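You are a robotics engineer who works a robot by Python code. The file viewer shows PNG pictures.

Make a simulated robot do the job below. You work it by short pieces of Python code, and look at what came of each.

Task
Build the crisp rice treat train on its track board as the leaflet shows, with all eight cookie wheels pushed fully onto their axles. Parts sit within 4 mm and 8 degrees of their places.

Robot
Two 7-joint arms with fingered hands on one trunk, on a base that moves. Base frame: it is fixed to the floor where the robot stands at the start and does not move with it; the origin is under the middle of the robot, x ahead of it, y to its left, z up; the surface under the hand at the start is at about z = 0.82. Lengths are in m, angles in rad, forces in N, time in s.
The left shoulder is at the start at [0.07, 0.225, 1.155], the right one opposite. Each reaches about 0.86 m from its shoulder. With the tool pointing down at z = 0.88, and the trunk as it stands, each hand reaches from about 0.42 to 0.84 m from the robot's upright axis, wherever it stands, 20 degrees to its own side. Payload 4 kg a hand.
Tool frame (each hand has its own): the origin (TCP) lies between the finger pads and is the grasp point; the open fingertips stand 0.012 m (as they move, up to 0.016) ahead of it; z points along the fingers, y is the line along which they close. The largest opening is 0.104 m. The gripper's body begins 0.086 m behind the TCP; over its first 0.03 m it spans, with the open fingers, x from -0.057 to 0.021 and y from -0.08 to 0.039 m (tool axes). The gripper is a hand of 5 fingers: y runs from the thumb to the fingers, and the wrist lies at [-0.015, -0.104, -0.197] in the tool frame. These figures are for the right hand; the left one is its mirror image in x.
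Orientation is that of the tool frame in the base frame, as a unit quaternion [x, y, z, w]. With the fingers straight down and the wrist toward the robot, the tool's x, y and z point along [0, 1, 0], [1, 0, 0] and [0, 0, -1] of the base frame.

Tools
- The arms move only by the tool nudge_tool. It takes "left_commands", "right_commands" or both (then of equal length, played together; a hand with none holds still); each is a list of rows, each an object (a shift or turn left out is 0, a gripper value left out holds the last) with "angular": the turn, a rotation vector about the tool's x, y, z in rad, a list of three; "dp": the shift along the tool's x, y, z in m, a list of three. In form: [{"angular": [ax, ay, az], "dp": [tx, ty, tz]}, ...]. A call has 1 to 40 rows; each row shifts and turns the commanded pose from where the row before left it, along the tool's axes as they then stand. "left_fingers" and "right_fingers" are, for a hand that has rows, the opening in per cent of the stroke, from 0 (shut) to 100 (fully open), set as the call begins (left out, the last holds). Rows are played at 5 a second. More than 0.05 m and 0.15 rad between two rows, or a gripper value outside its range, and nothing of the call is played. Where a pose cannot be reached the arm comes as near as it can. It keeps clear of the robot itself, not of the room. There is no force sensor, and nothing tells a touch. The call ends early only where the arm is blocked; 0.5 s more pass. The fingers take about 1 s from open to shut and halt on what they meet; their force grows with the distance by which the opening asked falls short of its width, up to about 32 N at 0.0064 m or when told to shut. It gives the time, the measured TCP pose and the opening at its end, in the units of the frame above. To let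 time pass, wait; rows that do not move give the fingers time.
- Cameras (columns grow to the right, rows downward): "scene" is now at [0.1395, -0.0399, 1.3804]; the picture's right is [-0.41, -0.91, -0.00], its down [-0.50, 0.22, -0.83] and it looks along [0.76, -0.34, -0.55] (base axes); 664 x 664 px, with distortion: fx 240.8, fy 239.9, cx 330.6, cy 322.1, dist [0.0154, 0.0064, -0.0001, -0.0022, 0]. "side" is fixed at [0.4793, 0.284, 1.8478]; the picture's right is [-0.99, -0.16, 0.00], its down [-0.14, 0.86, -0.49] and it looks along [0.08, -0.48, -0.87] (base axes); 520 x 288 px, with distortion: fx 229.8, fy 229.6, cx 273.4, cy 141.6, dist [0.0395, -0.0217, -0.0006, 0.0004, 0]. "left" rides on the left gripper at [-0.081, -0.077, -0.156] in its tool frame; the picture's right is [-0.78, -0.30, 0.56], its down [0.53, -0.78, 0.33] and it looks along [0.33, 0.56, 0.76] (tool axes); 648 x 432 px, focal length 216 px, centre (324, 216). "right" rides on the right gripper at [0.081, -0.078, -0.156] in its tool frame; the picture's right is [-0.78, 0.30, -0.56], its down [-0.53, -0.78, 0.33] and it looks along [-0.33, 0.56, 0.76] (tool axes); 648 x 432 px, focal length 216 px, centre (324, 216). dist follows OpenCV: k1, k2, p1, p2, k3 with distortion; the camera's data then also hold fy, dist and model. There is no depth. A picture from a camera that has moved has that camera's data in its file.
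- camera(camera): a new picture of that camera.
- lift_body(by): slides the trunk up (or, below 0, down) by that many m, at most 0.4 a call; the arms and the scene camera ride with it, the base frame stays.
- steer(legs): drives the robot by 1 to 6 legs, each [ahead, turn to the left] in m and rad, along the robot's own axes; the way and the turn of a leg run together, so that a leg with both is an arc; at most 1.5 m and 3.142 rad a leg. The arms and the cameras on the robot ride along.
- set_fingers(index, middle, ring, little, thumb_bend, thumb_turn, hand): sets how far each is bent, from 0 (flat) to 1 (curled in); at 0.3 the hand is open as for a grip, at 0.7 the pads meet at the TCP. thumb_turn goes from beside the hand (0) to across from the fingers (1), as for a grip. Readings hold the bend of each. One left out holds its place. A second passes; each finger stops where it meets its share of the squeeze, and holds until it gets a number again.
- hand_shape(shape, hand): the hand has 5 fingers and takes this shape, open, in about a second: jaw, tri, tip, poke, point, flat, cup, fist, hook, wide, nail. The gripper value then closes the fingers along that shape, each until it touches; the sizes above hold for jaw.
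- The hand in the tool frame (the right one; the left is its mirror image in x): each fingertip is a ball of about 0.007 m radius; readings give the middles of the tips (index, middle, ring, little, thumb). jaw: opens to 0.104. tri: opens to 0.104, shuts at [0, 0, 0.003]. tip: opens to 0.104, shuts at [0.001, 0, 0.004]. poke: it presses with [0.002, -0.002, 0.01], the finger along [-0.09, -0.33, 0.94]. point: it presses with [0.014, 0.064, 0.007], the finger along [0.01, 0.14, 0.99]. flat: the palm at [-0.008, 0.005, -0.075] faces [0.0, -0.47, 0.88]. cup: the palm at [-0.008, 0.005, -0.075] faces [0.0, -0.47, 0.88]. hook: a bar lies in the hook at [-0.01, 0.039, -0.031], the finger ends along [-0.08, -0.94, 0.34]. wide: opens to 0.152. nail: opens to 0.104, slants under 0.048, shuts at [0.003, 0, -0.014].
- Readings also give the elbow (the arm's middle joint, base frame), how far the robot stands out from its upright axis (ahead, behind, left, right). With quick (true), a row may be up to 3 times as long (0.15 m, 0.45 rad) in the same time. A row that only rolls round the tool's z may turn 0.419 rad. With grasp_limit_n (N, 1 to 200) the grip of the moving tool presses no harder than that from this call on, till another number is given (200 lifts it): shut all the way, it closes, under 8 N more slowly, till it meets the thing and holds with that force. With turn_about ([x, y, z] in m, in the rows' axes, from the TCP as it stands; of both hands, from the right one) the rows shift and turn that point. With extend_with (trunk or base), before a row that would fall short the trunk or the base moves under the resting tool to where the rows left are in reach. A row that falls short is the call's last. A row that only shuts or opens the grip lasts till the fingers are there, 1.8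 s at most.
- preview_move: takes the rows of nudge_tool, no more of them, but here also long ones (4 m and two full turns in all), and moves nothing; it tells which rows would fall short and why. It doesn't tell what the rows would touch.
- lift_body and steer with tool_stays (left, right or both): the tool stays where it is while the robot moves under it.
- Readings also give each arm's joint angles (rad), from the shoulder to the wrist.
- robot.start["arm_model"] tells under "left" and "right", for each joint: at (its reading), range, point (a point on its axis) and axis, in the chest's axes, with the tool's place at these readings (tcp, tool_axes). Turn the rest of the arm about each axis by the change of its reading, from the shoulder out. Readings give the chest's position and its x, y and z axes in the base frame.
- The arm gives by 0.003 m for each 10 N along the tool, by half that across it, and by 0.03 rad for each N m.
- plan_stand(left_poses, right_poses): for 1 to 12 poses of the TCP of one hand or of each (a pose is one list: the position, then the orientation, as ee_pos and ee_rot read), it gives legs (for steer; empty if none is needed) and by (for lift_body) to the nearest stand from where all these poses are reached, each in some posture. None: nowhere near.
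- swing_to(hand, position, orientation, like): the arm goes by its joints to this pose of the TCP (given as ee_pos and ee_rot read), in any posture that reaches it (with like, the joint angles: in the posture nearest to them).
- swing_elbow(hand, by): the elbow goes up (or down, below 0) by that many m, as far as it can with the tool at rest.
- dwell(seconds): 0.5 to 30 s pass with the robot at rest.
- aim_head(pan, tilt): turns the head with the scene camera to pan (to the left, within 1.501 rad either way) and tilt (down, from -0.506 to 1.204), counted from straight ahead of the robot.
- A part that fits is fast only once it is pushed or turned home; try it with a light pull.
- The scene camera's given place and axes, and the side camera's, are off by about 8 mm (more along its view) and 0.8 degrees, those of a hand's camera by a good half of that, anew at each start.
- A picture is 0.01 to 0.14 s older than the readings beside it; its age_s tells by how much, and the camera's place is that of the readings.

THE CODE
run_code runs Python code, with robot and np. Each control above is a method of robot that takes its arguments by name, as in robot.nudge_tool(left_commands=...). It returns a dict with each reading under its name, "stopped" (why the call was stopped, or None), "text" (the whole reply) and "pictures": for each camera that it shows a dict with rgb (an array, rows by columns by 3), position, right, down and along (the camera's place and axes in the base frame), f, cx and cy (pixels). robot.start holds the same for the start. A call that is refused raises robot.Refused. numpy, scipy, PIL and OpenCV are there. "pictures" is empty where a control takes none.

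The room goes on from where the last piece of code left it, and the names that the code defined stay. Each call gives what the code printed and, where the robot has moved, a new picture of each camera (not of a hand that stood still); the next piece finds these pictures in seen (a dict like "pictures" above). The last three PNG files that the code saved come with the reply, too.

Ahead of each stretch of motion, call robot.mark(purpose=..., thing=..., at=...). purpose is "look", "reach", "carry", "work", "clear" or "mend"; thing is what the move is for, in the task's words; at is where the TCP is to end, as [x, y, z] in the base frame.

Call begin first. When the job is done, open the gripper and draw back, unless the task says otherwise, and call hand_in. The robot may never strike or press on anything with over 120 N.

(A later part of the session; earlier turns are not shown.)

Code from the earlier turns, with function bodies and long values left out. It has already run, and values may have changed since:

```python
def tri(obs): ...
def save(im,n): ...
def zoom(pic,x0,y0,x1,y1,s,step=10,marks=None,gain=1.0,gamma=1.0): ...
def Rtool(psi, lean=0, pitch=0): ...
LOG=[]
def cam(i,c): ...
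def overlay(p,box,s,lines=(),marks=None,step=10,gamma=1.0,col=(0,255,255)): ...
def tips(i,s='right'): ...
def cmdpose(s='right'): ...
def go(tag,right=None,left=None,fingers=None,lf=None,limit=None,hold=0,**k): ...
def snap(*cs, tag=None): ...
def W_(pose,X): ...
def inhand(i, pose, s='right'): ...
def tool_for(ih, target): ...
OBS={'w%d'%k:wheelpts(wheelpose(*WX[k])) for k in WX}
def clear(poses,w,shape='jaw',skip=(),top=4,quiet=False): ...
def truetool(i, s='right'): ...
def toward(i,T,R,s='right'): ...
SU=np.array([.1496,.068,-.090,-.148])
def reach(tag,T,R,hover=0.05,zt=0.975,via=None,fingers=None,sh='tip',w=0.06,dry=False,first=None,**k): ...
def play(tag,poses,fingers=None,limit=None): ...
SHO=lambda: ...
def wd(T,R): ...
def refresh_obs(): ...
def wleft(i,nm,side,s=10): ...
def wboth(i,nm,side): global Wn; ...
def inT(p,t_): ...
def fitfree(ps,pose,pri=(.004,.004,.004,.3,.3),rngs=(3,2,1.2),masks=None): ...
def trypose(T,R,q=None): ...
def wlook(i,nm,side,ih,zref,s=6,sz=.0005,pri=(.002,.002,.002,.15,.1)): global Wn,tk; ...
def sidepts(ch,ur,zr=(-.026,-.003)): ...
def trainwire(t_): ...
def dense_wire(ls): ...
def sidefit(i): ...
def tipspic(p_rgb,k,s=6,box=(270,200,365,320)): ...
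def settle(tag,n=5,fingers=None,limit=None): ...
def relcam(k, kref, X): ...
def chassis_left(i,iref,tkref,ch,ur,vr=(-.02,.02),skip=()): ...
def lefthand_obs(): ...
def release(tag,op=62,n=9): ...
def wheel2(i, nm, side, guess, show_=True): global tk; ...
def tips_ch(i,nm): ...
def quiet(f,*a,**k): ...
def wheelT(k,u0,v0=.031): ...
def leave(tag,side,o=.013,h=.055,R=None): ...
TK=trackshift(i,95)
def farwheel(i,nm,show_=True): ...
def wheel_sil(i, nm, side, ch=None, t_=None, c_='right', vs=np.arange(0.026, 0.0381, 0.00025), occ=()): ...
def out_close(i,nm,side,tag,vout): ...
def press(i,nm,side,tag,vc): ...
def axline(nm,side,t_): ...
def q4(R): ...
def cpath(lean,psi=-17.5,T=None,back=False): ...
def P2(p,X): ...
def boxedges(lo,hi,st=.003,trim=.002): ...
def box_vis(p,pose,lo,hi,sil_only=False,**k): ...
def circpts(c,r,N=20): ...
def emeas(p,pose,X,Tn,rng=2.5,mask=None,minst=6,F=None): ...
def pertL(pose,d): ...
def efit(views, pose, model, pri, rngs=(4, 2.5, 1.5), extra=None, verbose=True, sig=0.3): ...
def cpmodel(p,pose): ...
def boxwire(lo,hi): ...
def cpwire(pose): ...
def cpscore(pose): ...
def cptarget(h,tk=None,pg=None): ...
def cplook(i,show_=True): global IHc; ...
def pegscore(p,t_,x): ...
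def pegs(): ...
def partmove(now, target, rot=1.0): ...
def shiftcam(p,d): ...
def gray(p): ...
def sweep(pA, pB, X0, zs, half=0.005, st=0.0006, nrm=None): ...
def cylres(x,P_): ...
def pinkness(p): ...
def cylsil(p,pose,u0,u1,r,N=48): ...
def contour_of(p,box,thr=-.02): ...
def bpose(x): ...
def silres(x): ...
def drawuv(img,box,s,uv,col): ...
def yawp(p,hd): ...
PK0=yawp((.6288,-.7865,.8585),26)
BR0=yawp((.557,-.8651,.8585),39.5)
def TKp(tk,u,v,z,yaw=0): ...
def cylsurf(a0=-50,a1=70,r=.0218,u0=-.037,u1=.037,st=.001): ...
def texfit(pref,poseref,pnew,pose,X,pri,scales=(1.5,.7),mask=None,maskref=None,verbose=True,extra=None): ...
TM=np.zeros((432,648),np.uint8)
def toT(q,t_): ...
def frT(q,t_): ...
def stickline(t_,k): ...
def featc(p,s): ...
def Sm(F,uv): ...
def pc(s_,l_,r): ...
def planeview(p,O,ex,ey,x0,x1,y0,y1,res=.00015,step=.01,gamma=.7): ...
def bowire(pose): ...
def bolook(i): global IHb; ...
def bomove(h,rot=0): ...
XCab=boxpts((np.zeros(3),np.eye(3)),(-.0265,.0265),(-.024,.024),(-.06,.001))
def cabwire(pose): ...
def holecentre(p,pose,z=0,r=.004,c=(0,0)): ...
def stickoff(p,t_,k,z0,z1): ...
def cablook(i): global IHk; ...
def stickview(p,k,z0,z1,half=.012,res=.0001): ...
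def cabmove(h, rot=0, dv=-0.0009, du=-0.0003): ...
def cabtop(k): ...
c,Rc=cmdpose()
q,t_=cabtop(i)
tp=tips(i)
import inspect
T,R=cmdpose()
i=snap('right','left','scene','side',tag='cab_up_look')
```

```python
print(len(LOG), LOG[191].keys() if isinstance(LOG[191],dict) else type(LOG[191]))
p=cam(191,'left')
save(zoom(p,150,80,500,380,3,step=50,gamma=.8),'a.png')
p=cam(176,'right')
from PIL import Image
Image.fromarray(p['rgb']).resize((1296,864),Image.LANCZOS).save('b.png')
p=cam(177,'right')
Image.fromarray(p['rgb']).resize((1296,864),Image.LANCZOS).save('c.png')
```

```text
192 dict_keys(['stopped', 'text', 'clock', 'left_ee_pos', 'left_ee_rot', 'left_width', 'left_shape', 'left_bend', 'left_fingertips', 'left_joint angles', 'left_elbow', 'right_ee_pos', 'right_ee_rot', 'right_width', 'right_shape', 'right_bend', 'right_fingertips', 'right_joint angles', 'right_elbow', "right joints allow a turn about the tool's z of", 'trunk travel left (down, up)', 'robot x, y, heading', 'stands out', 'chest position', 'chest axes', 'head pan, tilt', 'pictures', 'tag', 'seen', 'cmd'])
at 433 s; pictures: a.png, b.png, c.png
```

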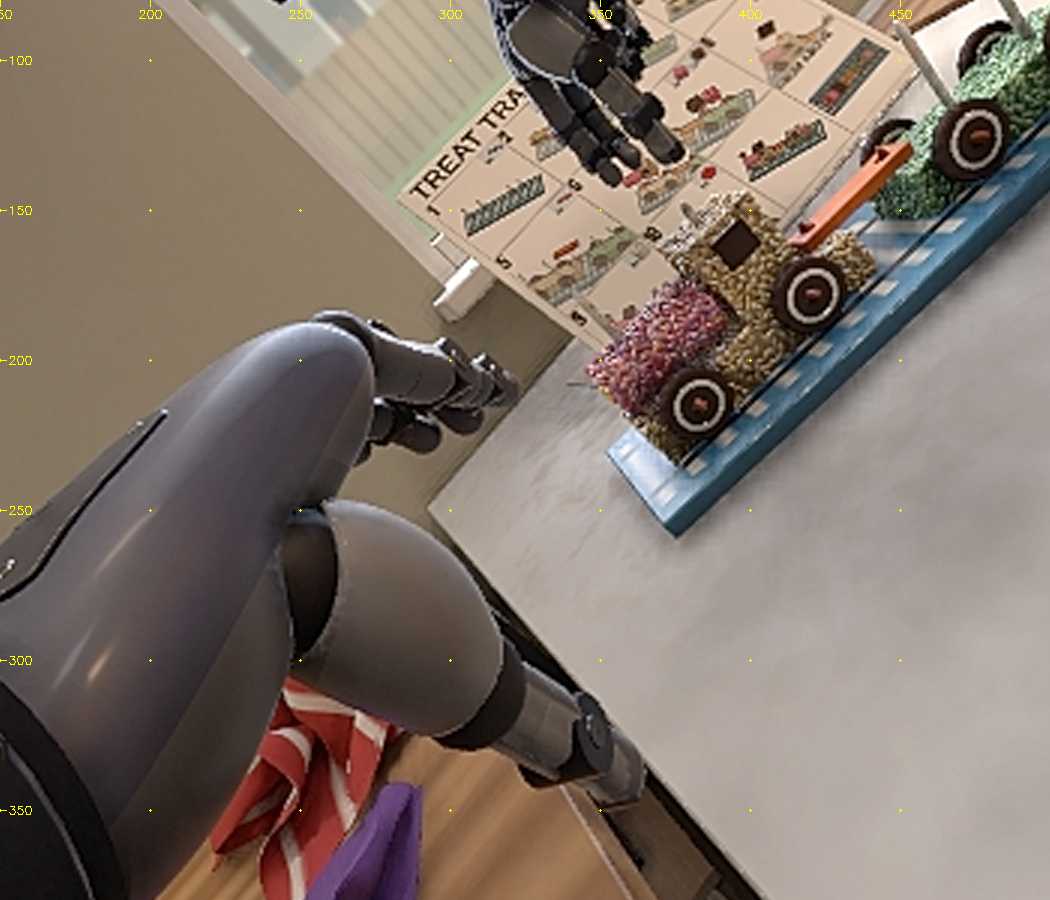

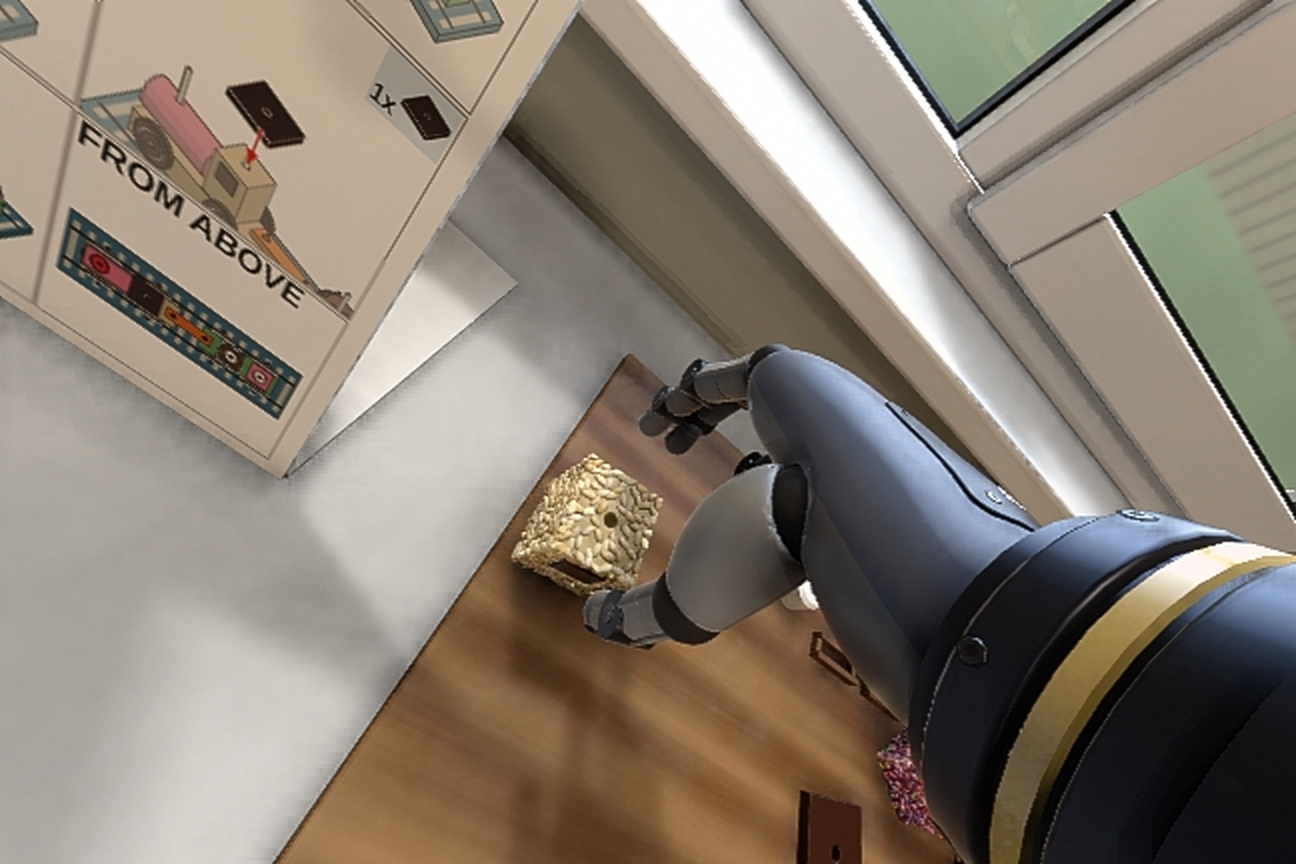

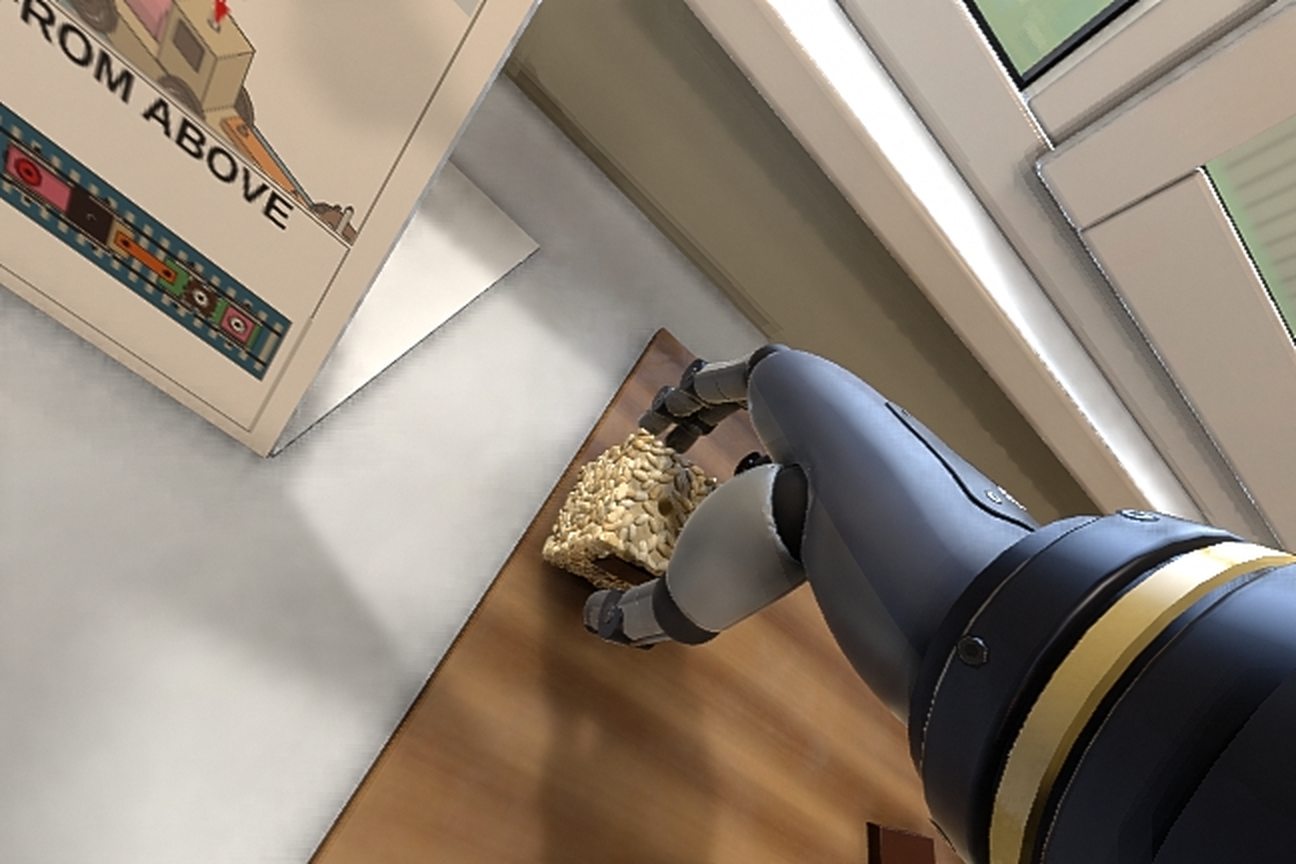

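```python
for k in ['on_gF1','on_gR1','on_gF-1','on_gR-1','on_eR1','on_eF1']:
    o=OBS[k]; 
    print(k,type(o), getattr(o,'shape',None))
    try:
        Q=np.array([toT(q,TK) for q in o]); print(Q.min(0),Q.max(0))
    except Exception as e: print(e,o)
print(BR0,PK0)
p=cam(163,'right')
Image.fromarray(p['rgb']).resize((1296,864),Image.LANCZOS).save('b.png')
p=cam(164,'right')
Image.fromarray(p['rgb']).resize((1296,864),Image.LANCZOS).save('c.png')
```

```text
0.8638]
 [ 0.6111 -0.1095  0.8636]
 [ 0.6118 -0.1085  0.8631]
 [ 0.6124 -0.1076  0.8623]
 [ 0.6128 -0.107   0.8613]
 [ 0.6131 -0.1065  0.8601]
 [ 0.6132 -0.1064  0.8588]]
on_eR1 <class 'numpy.ndarray'> (150, 3)
matmul: Input operand 1 does not have enough dimensions (has 0, gufunc core with signature (n?,k),(k,m?)->(n?,m?) requires 1) [[0.6949 0.105  0.8587]
 [0.6945 0.1044 0.853 ]
 [0.6934 0.1025 0.8477]
 [0.6915 0.0995 0.8432]
 [0.6891 0.0957 0.8397]
 [0.6863 0.0912 0.8375]
 [0.6833 0.0863 0.8367]
 [0.6803 0.0815 0.8375]
 [0.6775 0.077  0.8397]
 [0.6751 0.0731 0.8432]
 [0.6732 0.0701 0.8477]
 [0.672  0.0683 0.853 ]
 [0.6717 0.0676 0.8587]
 [0.672  0.0683 0.8644]
 [0.6732 0.0701 0.8697]
 [0.6751 0.0731 0.8743]
 [0.6775 0.077  0.8778]
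 [0.6803 0.0815 0.88  ]
 [0.6833 0.0863 0.8807]
 [0.6863 0.0912 0.88  ]
 [0.6891 0.0957 0.8778]
 [0.6915 0.0995 0.8743]
 [0.6934 0.1025 0.8697]
 [0.6945 0.1044 0.8644]
 [0.6949 0.105  0.8587]
 [0.6907 0.0982 0.8587]
 [0.6904 0.0978 0.8551]
 [0.6897 0.0966 0.8517]
 [0.6885 0.0947 0.8488]
 [0.687  0.0923 0.8466]
 [0.6852 0.0894 0.8452]
 [0.6833 0.0863 0.8447]
 [0.6814 0.0832 0.8452]
 [0.6796 0.0804 0.8466]
 [0.678  0.0779 0.8488]
 [0.6769 0.076  0.8517]
 [0.6761 0.0748 0.8551]
 [0.6759 0.0744 0.8587]
 [0.6761 0.0748 0.8623]
 [0.6769 0.076  0.8657]
 [0.678  0.0779 0.8686]
 [0.6796 0.0804 0.8709]
 [0.6814 0.0832 0.8722]
 [0.6833 0.0863 0.8727]
 [0.6852 0.0894 0.8722]
 [0.687  0.0923 0.8709]
 [0.6885 0.0947 0.8686]
 [0.6897 0.0966 0.8657]
 [0.6904 0.0978 0.8623]
 [0.6907 0.0982 0.8587]
 [0.6859 0.0906 0.8587]
 [0.6858 0.0904 0.8574]
 [0.6856 0.09   0.8562]
 [0.6852 0.0893 0.8552]
 [0.6846 0.0884 0.8544]
 [0.684  0.0874 0.8539]
 [0.6833 0.0863 0.8537]
 [0.6826 0.0852 0.8539]
 [0.682  0.0842 0.8544]
 [0.6814 0.0833 0.8552]
 [0.681  0.0826 0.8562]
 [0.6807 0.0822 0.8574]
 [0.6806 0.0821 0.8587]
 [0.6807 0.0822 0.86  ]
 [0.681  0.0826 0.8612]
 [0.6814 0.0833 0.8623]
 [0.682  0.0842 0.8631]
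 [0.6826 0.0852 0.8636]
 [0.6833 0.0863 0.8637]
 [0.684  0.0874 0.8636]
 [0.6846 0.0884 0.8631]
 [0.6852 0.0893 0.8623]
 [0.6856 0.09   0.8612]
 [0.6858 0.0904 0.86  ]
 [0.6859 0.0906 0.8587]
 [0.6881 0.1092 0.8587]
 [0.6877 0.1086 0.853 ]
 [0.6866 0.1067 0.8477]
 [0.6847 0.1038 0.8432]
 [0.6823 0.0999 0.8397]
 [0.6795 0.0954 0.8375]
 [0.6765 0.0905 0.8367]
 [0.6735 0.0857 0.8375]
 [0.6707 0.0812 0.8397]
 [0.6683 0.0773 0.8432]
 [0.6664 0.0744 0.8477]
 [0.6653 0.0725 0.853 ]
 [0.6649 0.0719 0.8587]
 [0.6653 0.0725 0.8644]
 [0.6664 0.0744 0.8697]
 [0.6683 0.0773 0.8743]
 [0.6707 0.0812 0.8778]
 [0.6735 0.0857 0.88  ]
 [0.6765 0.0905 0.8807]
 [0.6795 0.0954 0.88  ]
 [0.6823 0.0999 0.8778]
 [0.6847 0.1038 0.8743]
 [0.6866 0.1067 0.8697]
 [0.6877 0.1086 0.8644]
 [0.6881 0.1092 0.8587]
 [0.6839 0.1024 0.8587]
 [0.6836 0.102  0.8551]
 [0.6829 0.1008 0.8517]
 [0.6817 0.099  0.8488]
 [0.6802 0.0965 0.8466]
 [0.6784 0.0936 0.8452]
 [0.6765 0.0905 0.8447]
 [0.6746 0.0875 0.8452]
 [0.6728 0.0846 0.8466]
 [0.6713 0.0821 0.8488]
 [0.6701 0.0803 0.8517]
 [0.6693 0.0791 0.8551]
 [0.6691 0.0787 0.8587]
 [0.6693 0.0791 0.8623]
 [0.6701 0.0803 0.8657]
 [0.6713 0.0821 0.8686]
 [0.6728 0.0846 0.8709]
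 [0.6746 0.0875 0.8722]
 [0.6765 0.0905 0.8727]
 [0.6784 0.0936 0.8722]
 [0.6802 0.0965 0.8709]
 [0.6817 0.099  0.8686]
 [0.6829 0.1008 0.8657]
 [0.6836 0.102  0.8623]
 [0.6839 0.1024 0.8587]
 [0.6791 0.0948 0.8587]
 [0.679  0.0946 0.8574]
 [0.6788 0.0942 0.8562]
 [0.6784 0.0935 0.8552]
 [0.6778 0.0927 0.8544]
 [0.6772 0.0916 0.8539]
 [0.6765 0.0905 0.8537]
 [0.6758 0.0894 0.8539]
 [0.6752 0.0884 0.8544]
 [0.6746 0.0875 0.8552]
 [0.6742 0.0869 0.8562]
 [0.6739 0.0864 0.8574]
 [0.6738 0.0863 0.8587]
 [0.6739 0.0864 0.86  ]
 [0.6742 0.0869 0.8612]
 [0.6746 0.0875 0.8623]
 [0.6752 0.0884 0.8631]
 [0.6758 0.0894 0.8636]
 [0.6765 0.0905 0.8637]
 [0.6772 0.0916 0.8636]
 [0.6778 0.0927 0.8631]
 [0.6784 0.0935 0.8623]
 [0.6788 0.0942 0.8612]
 [0.679  0.0946 0.86  ]
 [0.6791 0.0948 0.8587]]
on_eF1 <class 'numpy.ndarray'> (150, 3)
matmul: Input operand 1 does not have enough dimensions (has 0, gufunc core with signature (n?,k),(k,m?)->(n?,m?) requires 1) [[0.7424 0.1812 0.8587]
 [0.742  0.1806 0.853 ]
 [0.7408 0.1787 0.8477]
 [0.739  0.1758 0.8432]
 [0.7366 0.1719 0.8397]
 [0.7338 0.1674 0.8375]
 [0.7308 0.1625 0.8367]
 [0.7277 0.1577 0.8375]
 [0.7249 0.1532 0.8397]
 [0.7225 0.1493 0.8432]
 [0.7207 0.1464 0.8477]
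 [0.7195 0.1445 0.853 ]
 [0.7191 0.1439 0.8587]
 [0.7195 0.1445 0.8644]
 [0.7207 0.1464 0.8697]
 [0.7225 0.1493 0.8743]
 [0.7249 0.1532 0.8778]
 [0.7277 0.1577 0.88  ]
 [0.7308 0.1625 0.8807]
 [0.7338 0.1674 0.88  ]
 [0.7366 0.1719 0.8778]
 [0.739  0.1758 0.8743]
 [0.7408 0.1787 0.8697]
 [0.742  0.1806 0.8644]
 [0.7424 0.1812 0.8587]
 [0.7382 0.1744 0.8587]
 [0.7379 0.174  0.8551]
 [0.7372 0.1728 0.8517]
 [0.736  0.171  0.8488]
 [0.7345 0.1685 0.8466]
 [0.7327 0.1656 0.8452]
 [0.7308 0.1625 0.8447]
 [0.7288 0.1595 0.8452]
 [0.7271 0.1566 0.8466]
 [0.7255 0.1541 0.8488]
 [0.7243 0.1523 0.8517]
 [0.7236 0.1511 0.8551]
 [0.7233 0.1507 0.8587]
 [0.7236 0.1511 0.8623]
 [0.7243 0.1523 0.8657]
 [0.7255 0.1541 0.8686]
 [0.7271 0.1566 0.8709]
 [0.7288 0.1595 0.8722]
 [0.7308 0.1625 0.8727]
 [0.7327 0.1656 0.8722]
 [0.7345 0.1685 0.8709]
 [0.736  0.171  0.8686]
 [0.7372 0.1728 0.8657]
 [0.7379 0.174  0.8623]
 [0.7382 0.1744 0.8587]
 [0.7334 0.1668 0.8587]
 [0.7333 0.1666 0.8574]
 [0.733  0.1662 0.8562]
 [0.7326 0.1655 0.8552]
 [0.7321 0.1647 0.8544]
 [0.7314 0.1636 0.8539]
 [0.7308 0.1625 0.8537]
 [0.7301 0.1614 0.8539]
 [0.7294 0.1604 0.8544]
 [0.7289 0.1595 0.8552]
 [0.7285 0.1589 0.8562]
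 [0.7282 0.1584 0.8574]
 [0.7281 0.1583 0.8587]
 [0.7282 0.1584 0.86  ]
 [0.7285 0.1589 0.8612]
 [0.7289 0.1595 0.8623]
 [0.7294 0.1604 0.8631]
 [0.7301 0.1614 0.8636]
 [0.7308 0.1625 0.8637]
 [0.7314 0.1636 0.8636]
 [0.7321 0.1647 0.8631]
 [0.7326 0.1655 0.8623]
 [0.733  0.1662 0.8612]
 [0.7333 0.1666 0.86  ]
 [0.7334 0.1668 0.8587]
 [0.7356 0.1855 0.8587]
 [0.7352 0.1848 0.853 ]
 [0.734  0.1829 0.8477]
 [0.7322 0.18   0.8432]
 [0.7298 0.1761 0.8397]
 [0.727  0.1716 0.8375]
 [0.724  0.1668 0.8367]
 [0.7209 0.1619 0.8375]
 [0.7181 0.1574 0.8397]
 [0.7157 0.1536 0.8432]
 [0.7139 0.1506 0.8477]
 [0.7127 0.1487 0.853 ]
 [0.7123 0.1481 0.8587]
 [0.7127 0.1487 0.8644]
 [0.7139 0.1506 0.8697]
 [0.7157 0.1536 0.8743]
 [0.7181 0.1574 0.8778]
 [0.7209 0.1619 0.88  ]
 [0.724  0.1668 0.8807]
 [0.727  0.1716 0.88  ]
 [0.7298 0.1761 0.8778]
 [0.7322 0.18   0.8743]
 [0.734  0.1829 0.8697]
 [0.7352 0.1848 0.8644]
 [0.7356 0.1855 0.8587]
 [0.7314 0.1787 0.8587]
 [0.7311 0.1783 0.8551]
 [0.7304 0.1771 0.8517]
 [0.7292 0.1752 0.8488]
 [0.7277 0.1727 0.8466]
 [0.7259 0.1699 0.8452]
 [0.724  0.1668 0.8447]
 [0.722  0.1637 0.8452]
 [0.7203 0.1608 0.8466]
 [0.7187 0.1584 0.8488]
 [0.7176 0.1565 0.8517]
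 [0.7168 0.1553 0.8551]
 [0.7166 0.1549 0.8587]
 [0.7168 0.1553 0.8623]
 [0.7176 0.1565 0.8657]
 [0.7187 0.1584 0.8686]
 [0.7203 0.1608 0.8709]
 [0.722  0.1637 0.8722]
 [0.724  0.1668 0.8727]
 [0.7259 0.1699 0.8722]
 [0.7277 0.1727 0.8709]
 [0.7292 0.1752 0.8686]
 [0.7304 0.1771 0.8657]
 [0.7311 0.1783 0.8623]
 [0.7314 0.1787 0.8587]
 [0.7266 0.171  0.8587]
 [0.7265 0.1709 0.8574]
 [0.7262 0.1705 0.8562]
 [0.7258 0.1698 0.8552]
 [0.7253 0.1689 0.8544]
 [0.7246 0.1679 0.8539]
 [0.724  0.1668 0.8537]
 [0.7233 0.1657 0.8539]
 [0.7226 0.1647 0.8544]
 [0.7221 0.1638 0.8552]
 [0.7217 0.1631 0.8562]
 [0.7214 0.1627 0.8574]
 [0.7213 0.1625 0.8587]
 [0.7214 0.1627 0.86  ]
 [0.7217 0.1631 0.8612]
 [0.7221 0.1638 0.8623]
 [0.7226 0.1647 0.8631]
 [0.7233 0.1657 0.8636]
 [0.724  0.1668 0.8637]
 [0.7246 0.1679 0.8636]
 [0.7253 0.1689 0.8631]
 [0.7258 0.1698 0.8623]
 [0.7262 0.1705 0.8612]
 [0.7265 0.1709 0.86  ]
 [0.7266 0.171  0.8587]]
(array([ 0.557 , -0.8651,  0.8585]), array([[ 0.7716, -0.6361,  0.    ],
       [ 0.6361,  0.7716,  0.    ],
       [ 0.    ,  0.    ,  1.    ]])) (array([ 0.6288, -0.7865,  0.8585]), array([[ 0.8988, -0.4384,  0.    ],
       [ 0.4384,  0.8988,  0.    ],
       [ 0.    ,  0.    ,  1.    ]]))
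at 433 s; pictures: b.png, c.png
```

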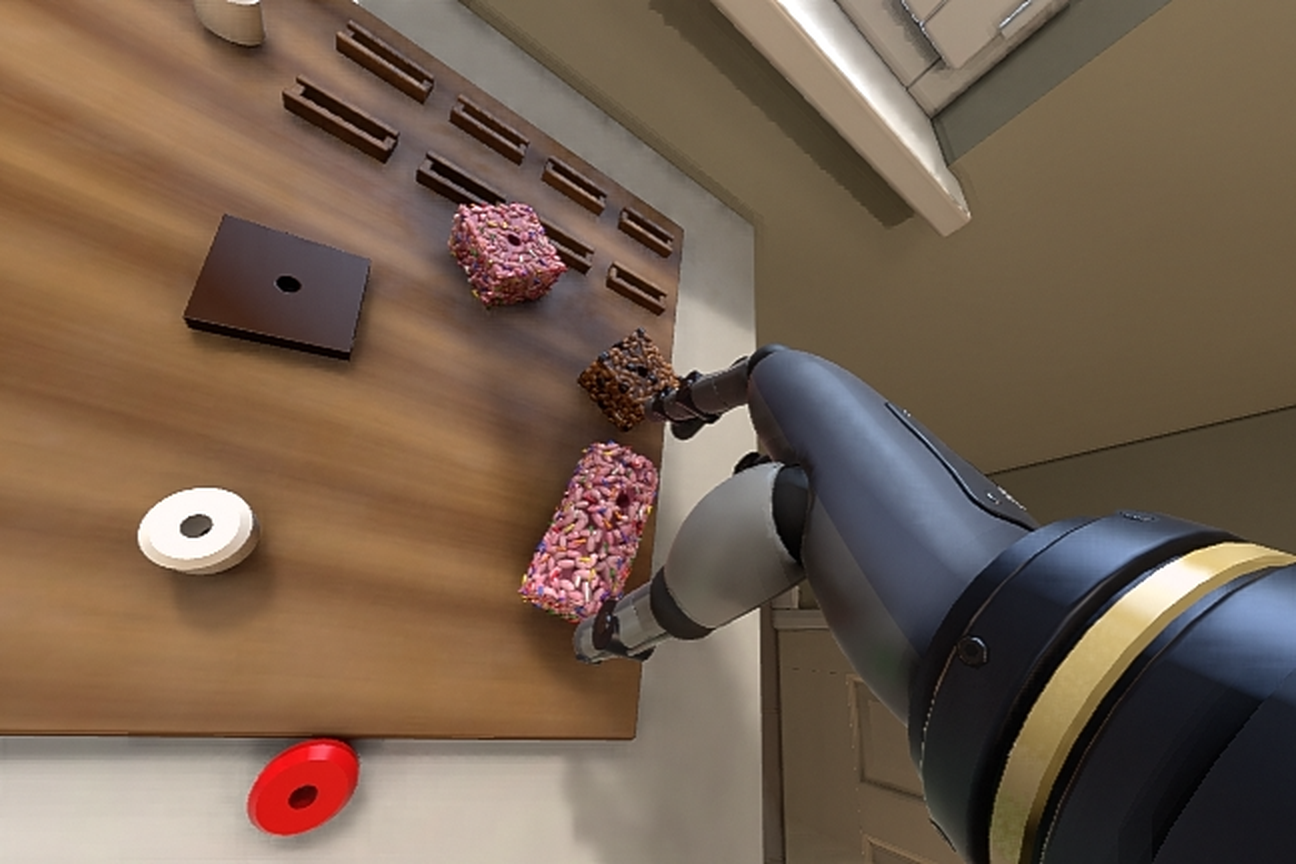

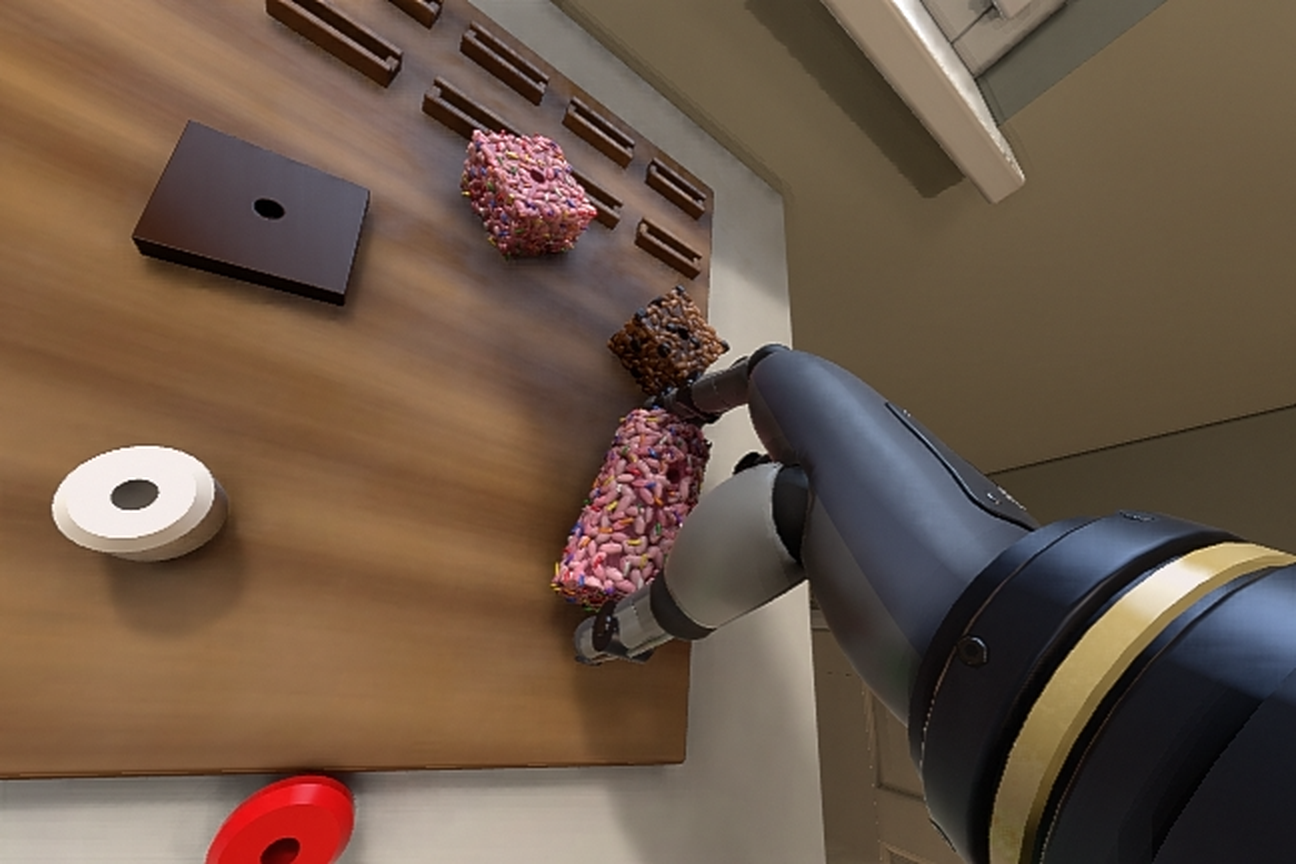

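```python
print(TK)
TKP=TKp(TK,0,0,0,0)
def inTK(Q,tk=None):
    P=TKp(TK if tk is None else tk,0,0,0,0)
    return (np.asarray(Q)-P[0])@P[1]
for k in ['on_gF1','on_gR1','on_gF-1','on_gR-1','on_eR1','on_eF1','wagon','coupling','s2','s3']:
    Q=inTK(OBS[k]); print(k,np.round(Q.min(0)*1e3,1),np.round(Q.max(0)*1e3,1))
import dis,io
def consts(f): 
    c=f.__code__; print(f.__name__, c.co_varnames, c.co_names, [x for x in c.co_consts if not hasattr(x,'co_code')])
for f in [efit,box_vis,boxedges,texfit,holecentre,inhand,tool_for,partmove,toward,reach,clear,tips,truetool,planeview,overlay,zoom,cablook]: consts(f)
```

```text
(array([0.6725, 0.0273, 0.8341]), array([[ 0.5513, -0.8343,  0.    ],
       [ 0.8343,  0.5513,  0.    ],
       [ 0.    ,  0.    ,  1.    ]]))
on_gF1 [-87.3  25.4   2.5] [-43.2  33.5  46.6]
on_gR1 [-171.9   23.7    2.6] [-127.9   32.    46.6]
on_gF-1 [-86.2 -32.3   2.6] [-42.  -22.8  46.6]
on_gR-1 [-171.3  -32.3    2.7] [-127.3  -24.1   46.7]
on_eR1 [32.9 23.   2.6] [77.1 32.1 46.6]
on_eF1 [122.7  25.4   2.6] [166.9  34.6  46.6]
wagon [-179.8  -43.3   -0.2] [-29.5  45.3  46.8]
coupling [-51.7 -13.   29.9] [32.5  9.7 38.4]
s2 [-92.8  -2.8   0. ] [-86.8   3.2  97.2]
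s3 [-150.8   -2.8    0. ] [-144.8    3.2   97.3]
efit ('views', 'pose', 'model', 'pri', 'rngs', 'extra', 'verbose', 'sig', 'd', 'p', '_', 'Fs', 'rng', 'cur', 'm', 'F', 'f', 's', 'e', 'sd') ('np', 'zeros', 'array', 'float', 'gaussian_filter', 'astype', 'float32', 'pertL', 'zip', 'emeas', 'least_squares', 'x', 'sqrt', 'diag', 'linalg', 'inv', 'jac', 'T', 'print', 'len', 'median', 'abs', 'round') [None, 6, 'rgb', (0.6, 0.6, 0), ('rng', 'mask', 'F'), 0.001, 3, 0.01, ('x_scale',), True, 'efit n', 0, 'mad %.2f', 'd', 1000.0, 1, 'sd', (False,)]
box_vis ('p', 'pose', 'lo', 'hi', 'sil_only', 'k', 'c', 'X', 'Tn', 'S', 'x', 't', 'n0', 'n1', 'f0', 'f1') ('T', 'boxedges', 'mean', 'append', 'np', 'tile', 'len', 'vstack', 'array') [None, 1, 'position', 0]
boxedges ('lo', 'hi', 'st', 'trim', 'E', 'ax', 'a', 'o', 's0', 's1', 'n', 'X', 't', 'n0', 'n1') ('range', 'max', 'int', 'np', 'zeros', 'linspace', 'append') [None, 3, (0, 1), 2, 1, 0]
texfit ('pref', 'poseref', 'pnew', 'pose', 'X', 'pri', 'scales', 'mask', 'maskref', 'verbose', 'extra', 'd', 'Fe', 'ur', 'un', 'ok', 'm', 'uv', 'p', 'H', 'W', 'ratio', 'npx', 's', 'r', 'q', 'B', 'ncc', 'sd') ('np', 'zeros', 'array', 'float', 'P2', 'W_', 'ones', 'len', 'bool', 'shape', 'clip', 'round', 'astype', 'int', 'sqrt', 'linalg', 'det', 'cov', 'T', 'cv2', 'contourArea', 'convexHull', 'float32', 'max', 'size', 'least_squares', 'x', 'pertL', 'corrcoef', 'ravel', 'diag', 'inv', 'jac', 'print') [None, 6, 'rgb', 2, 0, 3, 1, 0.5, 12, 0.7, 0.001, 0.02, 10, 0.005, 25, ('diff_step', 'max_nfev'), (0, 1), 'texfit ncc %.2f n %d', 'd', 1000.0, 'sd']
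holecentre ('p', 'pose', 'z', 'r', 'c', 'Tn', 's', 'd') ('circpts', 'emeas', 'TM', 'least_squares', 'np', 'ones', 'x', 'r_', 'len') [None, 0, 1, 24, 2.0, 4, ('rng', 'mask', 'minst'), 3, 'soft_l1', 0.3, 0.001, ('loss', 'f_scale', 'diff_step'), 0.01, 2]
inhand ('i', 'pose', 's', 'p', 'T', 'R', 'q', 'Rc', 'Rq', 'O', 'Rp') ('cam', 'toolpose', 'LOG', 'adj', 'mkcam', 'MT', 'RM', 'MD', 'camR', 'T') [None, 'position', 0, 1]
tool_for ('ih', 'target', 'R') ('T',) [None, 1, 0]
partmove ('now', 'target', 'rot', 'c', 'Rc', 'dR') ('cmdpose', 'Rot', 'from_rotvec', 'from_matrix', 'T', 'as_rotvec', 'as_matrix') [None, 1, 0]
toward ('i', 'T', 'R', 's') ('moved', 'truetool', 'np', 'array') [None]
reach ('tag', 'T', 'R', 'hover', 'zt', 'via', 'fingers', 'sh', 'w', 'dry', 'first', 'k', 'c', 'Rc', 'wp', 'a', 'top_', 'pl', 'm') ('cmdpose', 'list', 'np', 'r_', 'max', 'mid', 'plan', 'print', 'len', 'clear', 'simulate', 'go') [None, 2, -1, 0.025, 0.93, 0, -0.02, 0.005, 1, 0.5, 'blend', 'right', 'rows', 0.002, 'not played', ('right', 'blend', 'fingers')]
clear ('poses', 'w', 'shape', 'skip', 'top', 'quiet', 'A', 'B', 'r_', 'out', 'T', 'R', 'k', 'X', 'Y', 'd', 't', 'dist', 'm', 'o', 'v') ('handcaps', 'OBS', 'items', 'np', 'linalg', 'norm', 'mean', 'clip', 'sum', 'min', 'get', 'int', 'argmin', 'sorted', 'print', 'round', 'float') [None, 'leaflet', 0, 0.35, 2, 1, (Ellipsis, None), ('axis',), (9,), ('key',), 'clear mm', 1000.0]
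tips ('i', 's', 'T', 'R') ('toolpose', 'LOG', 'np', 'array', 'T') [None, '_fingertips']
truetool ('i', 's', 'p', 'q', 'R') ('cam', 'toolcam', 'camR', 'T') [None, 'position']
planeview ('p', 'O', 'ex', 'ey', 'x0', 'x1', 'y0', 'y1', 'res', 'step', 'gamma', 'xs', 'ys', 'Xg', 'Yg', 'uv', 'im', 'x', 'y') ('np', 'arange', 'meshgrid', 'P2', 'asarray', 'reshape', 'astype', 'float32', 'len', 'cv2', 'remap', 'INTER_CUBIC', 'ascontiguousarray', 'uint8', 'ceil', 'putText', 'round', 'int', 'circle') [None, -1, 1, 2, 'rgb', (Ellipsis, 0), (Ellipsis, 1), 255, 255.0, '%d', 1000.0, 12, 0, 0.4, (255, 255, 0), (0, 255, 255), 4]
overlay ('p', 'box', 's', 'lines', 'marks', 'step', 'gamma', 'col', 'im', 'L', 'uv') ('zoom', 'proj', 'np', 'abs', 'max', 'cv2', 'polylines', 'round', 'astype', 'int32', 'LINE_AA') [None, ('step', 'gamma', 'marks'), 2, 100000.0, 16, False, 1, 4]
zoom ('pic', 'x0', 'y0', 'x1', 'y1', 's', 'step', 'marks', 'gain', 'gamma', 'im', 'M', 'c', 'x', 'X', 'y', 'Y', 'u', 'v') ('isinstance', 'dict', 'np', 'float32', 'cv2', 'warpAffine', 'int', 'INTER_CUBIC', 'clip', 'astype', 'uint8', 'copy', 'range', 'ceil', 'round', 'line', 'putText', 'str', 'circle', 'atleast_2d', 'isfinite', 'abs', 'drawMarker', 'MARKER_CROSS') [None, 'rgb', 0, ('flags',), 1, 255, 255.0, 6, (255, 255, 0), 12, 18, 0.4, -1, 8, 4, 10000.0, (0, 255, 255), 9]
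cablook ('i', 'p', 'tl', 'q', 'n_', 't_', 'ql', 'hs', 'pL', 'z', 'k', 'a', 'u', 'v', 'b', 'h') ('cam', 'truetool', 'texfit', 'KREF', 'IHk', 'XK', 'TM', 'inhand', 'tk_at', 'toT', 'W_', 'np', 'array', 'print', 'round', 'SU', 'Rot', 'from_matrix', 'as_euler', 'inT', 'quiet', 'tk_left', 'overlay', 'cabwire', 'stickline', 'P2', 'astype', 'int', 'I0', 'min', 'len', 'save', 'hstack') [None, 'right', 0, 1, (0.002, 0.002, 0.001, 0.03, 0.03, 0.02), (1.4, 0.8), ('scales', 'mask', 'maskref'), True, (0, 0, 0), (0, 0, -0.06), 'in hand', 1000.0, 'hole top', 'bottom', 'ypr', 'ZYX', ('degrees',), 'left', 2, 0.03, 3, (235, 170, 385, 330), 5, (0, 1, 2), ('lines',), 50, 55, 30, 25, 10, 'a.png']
at 433 s; pictures: none, as the robot has not moved
```

```python
ims=[]
for P0 in (PK0,BR0):
    row=[]
    for k in (163,164,58):
        p=cam(k,'right')
        row.append(planeview(p,P0[0],P0[1][:,0],P0[1][:,1],-.035,.035,-.035,.035,res=.00016,step=.011,gamma=.65))
    ims.append(np.hstack(row))
save(np.vstack(ims),'a.png')
print(np.vstack(ims).shape)
OBS2=dict(OBS)
for nm,u,psi,dep,ws in [('pink along',-.148,56.6,.009,(.044,.056,.062)),('pink across',-.148,-33.4,.006,(.044,.056)),('brown across',-.09,-33.4,.008,(.044,.056,.062))]:
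    R=Rtool(psi); g=TKp(TK,u,0,.063-dep,0)[0]; T=g-R@np.array([-.0005,-.0005,.0035])
    for w in ws:
        print(nm,w,end=' '); clear([(T+np.array([0,0,h]),R) for h in (0,.01,.02,.03,.04)],w,'tri',skip=('wagon',),top=4)
```

```text
(876, 1314, 3)
pink along 0.044 clear mm [('s2', 5.2, 3), ('s3', 15.7, 7), ('on_gR-1', 17.0, 5), ('on_gR1', 17.1, 2)]
pink along 0.056 clear mm [('s2', 3.3, 3), ('s3', 15.7, 7), ('on_gR-1', 20.9, 5), ('on_gR1', 21.1, 2)]
pink along 0.062 clear mm [('s2', 2.4, 3), ('s3', 15.7, 7), ('on_gR-1', 22.9, 5), ('on_gR1', 23.0, 2)]
pink across 0.044 clear mm [('on_gR1', 2.3, 14), ('on_gR-1', 2.8, 5), ('s3', 15.8, 7), ('s2', 47.3, 2)]
pink across 0.056 clear mm [('on_gR1', 1.8, 14), ('on_gR-1', 2.5, 5), ('s3', 15.8, 7), ('board', 48.0, 2)]
brown across 0.044 clear mm [('on_gF-1', 4.8, 2), ('s3', 8.4, 10), ('on_gF1', 8.4, 14), ('s2', 15.7, 7)]
brown across 0.056 clear mm [('on_gF-1', 4.6, 2), ('on_gF1', 8.3, 14), ('s3', 8.4, 10), ('s2', 15.7, 7)]
brown across 0.062 clear mm [('on_gF-1', 5.6, 2), ('s3', 8.4, 10), ('on_gF1', 8.6, 14), ('s2', 15.7, 7)]
at 433 s; pictures: a.png
```

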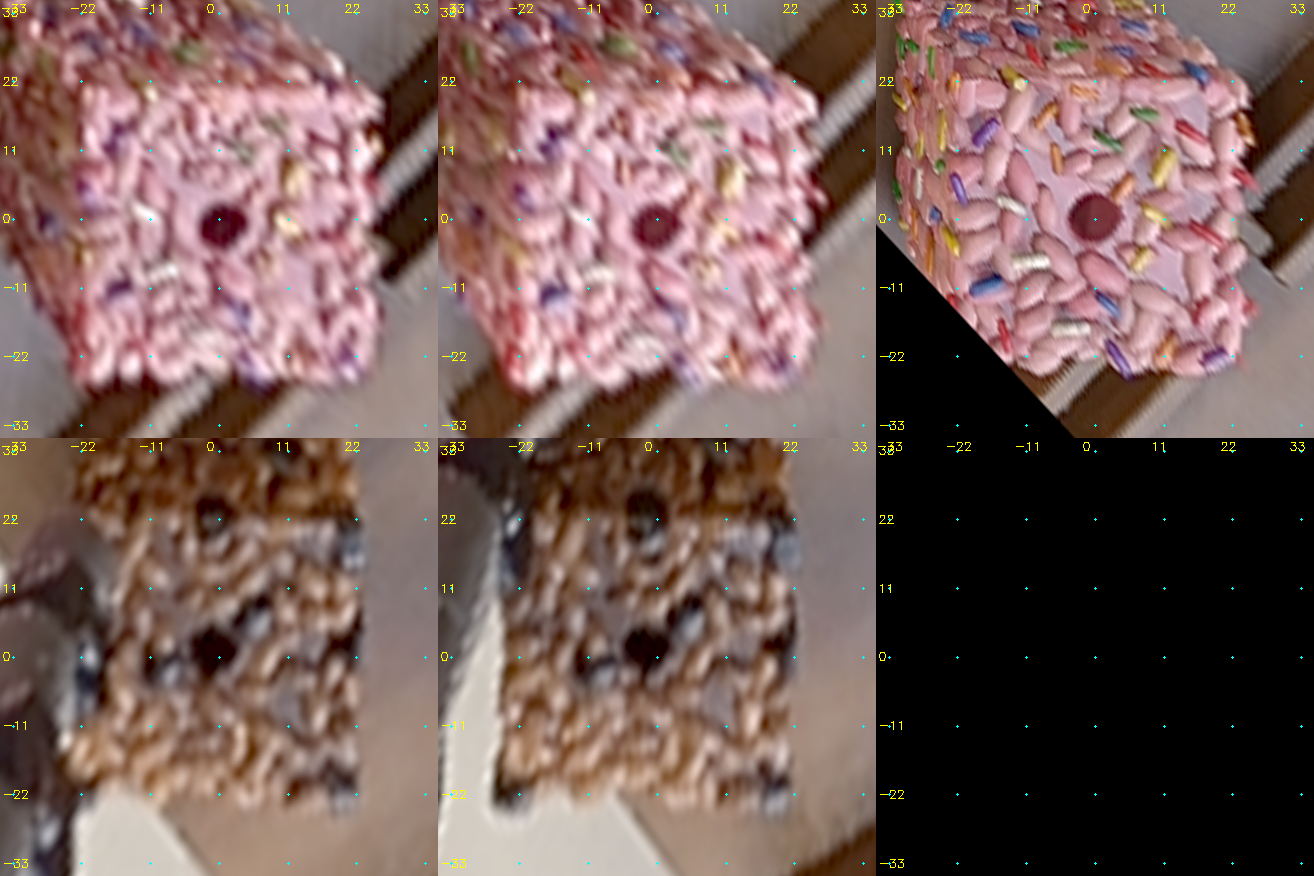

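```python
print(holecentre(cam(163,'right'),PK0),holecentre(cam(164,'right'),PK0),holecentre(cam(58,'right'),PK0))
print(holecentre(cam(163,'right'),BR0),holecentre(cam(164,'right'),BR0))
def W1(P,x): return P[0]+P[1]@np.asarray(x,float)
for P0,ks in ((PK0,(163,164,58,59)),(BR0,(163,164))):
    obs=[]
    for k in ks:
        p=cam(k,'right'); 
        try:
            h=holecentre(p,P0); obs.append((p,P2(p,W1(P0,[h[0],h[1],0])[None])[0]))
        except Exception as e: print(k,e)
    print(tri(obs))
# which log entries see the brown cube well
for k in range(len(LOG)):
    try: p=cam(k,'right')
    except Exception: continue
    if p is None: continue
    d=BR0[0]-p['position']; 
    if np.linalg.norm(d)<.36 and d@p['along']>0:
        uv=P2(p,BR0[0][None])[0]
        if 10<uv[0]<640 and 10<uv[1]<425: print(k,np.round(uv),round(np.linalg.norm(d),3),TM[int(uv[1]),int(uv[0])],end=' | ')
```

```text
(array([ 0.0006, -0.0011]), np.float64(0.0037302190350269834), 24) (array([-0.0001, -0.0013]), np.float64(0.0037256699091972665), 23) (array([-0.0002,  0.0003]), np.float64(0.0040772113695039915), 24)
(array([-0.001 ,  0.0011]), np.float64(0.0036853482973644124), 24) (array([-0.0013,  0.002 ]), np.float64(0.003820045267124027), 20)
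163 setting an array element with a sequence. The requested array has an inhomogeneous shape after 1 dimensions. The detected shape was (3,) + inhomogeneous part.
164 setting an array element with a sequence. The requested array has an inhomogeneous shape after 1 dimensions. The detected shape was (3,) + inhomogeneous part.
58 setting an array element with a sequence. The requested array has an inhomogeneous shape after 1 dimensions. The detected shape was (3,) + inhomogeneous part.
59 setting an array element with a sequence. The requested array has an inhomogeneous shape after 1 dimensions. The detected shape was (3,) + inhomogeneous part.
Traceback (most recent call last):
  File "code288", line 11, in <module>
    print(tri(obs))
          ~~~^^^^^
  File "code3", line 29, in tri
    X=np.linalg.solve(A,b)
numpy.linalg.LinAlgError: Singular matrix
at 433 s; pictures: none, as the robot has not moved
```

```python
for P0,ks in ((PK0,(163,164,58,59)),(BR0,(163,164))):
    obs=[]
    for k in ks:
        p=cam(k,'right'); 
        try:
            h=holecentre(p,P0)[0]; obs.append((p,P2(p,W1(P0,[h[0],h[1],0])[None])[0]))
        except Exception as e: print(k,e)
    print(tri(obs))
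for k in range(len(LOG)):
    try: p=cam(k,'right')
    except Exception: continue
    if p is None: continue
    d=BR0[0]-p['position']; 
    if np.linalg.norm(d)<.36 and d@p['along']>0:
        uv=P2(p,BR0[0][None])[0]
        if 10<uv[0]<640 and 10<uv[1]<425: print(k,np.round(uv),round(np.linalg.norm(d),3),TM[int(uv[1]),int(uv[0])],end=' | ')
print()
Rb=Rtool(-50.5)
gB=BR0[0]+np.array([0,0,-.009]); TB=gB-Rb@np.array([-.0005,-.0005,.0035])
c,Rc=cmdpose()
via=[(np.array([.66,-.10,1.0]),Rtool(-36)),(np.array([.635,-.36,1.0]),Rtool(-40)),(np.array([.575,-.70,.975]),Rtool(-48))]
reach('br_reach',TB-np.array([.003,.002,-.002]),Rb,hover=.055,via=via,sh='tri',w=.07,dry=True)
```

```text
(array([ 0.6295, -0.7871,  0.8582]), [array([-0.14,  0.36]), array([-0.65, -0.21]), array([0.78, 1.06]), array([-0.43,  0.72])])
(array([ 0.5574, -0.8676,  0.8552]), [array([0.07, 0.07]), array([-0.08, -0.09])])
163 [321. 184.] 0.279 0 | 164 [341. 165.] 0.247 0 | 166 [341. 165.] 0.247 0 | 167 [319. 182.] 0.275 0 | 
25 rows
clear mm [('brown', 41.3, 14), ('cab_on', 51.2, 14), ('s1', 54.2, 14), ('s2', 56.1, 14)]
ik err 0.0000 margin 0.16 [ 1.32  2.12 -1.68  1.32  1.38 -0.74  0.68] elbow z 1.19
not played
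at 433 s; pictures: none, as the robot has not moved
```

```python
robot.mark(purpose='reach',thing='brown cube',at=[float(x) for x in TB])
reach('br_reach',TB-np.array([.003,.002,-.002]),Rb,hover=.055,via=via,sh='tri',w=.07)
iRh=snap('right','left','scene',tag='br_hover'); print(iRh)
p=cam(iRh,'right')
print(holecentre(p,BR0))
a=planeview(p,BR0[0],BR0[1][:,0],BR0[1][:,1],-.035,.035,-.035,.035,res=.00012,step=.011,gamma=.65)
b=planeview(p,PK0[0],PK0[1][:,0],PK0[1][:,1],-.035,.035,-.035,.035,res=.00012,step=.011,gamma=.65)
save(np.hstack([a,b]),'a.png')
print(np.round(tips(iRh),4))
```

```text
25 rows
clear mm [('brown', 41.3, 14), ('cab_on', 51.2, 14), ('s1', 54.2, 14), ('s2', 56.1, 14)]
ik err 0.0000 margin 0.16 [ 1.32  2.12 -1.68  1.32  1.38 -0.74  0.68] elbow z 1.19
br_reach right t 438.1 fk [ 0.5587 -0.8639  0.9067] fk-cmd [ 3.6  3.6 -3.3] ee-cmd [ 3.6  3.5 -5.3] rot fk [-0.5  2.5  2.6] ee [0.5 4.4 0.3] w 0.0715 
   q [2.112, 2.183, -1.768, 1.323, 0.93, -1.154, 0.469] elbow [0.2125, -0.645, 1.0601] chest z 1.1524
192
(array([ 0.0003, -0.0001]), np.float64(0.004468061100543888), 18)
[[ 0.5922 -0.8901  0.9025]
 [ 0.5796 -0.9016  0.9029]
 [ 0.5353 -0.8741  0.9617]
 [ 0.5259 -0.8802  0.9691]
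 [ 0.5316 -0.8302  0.9044]]
at 438 s; pictures: scene, right, side, a.png
```

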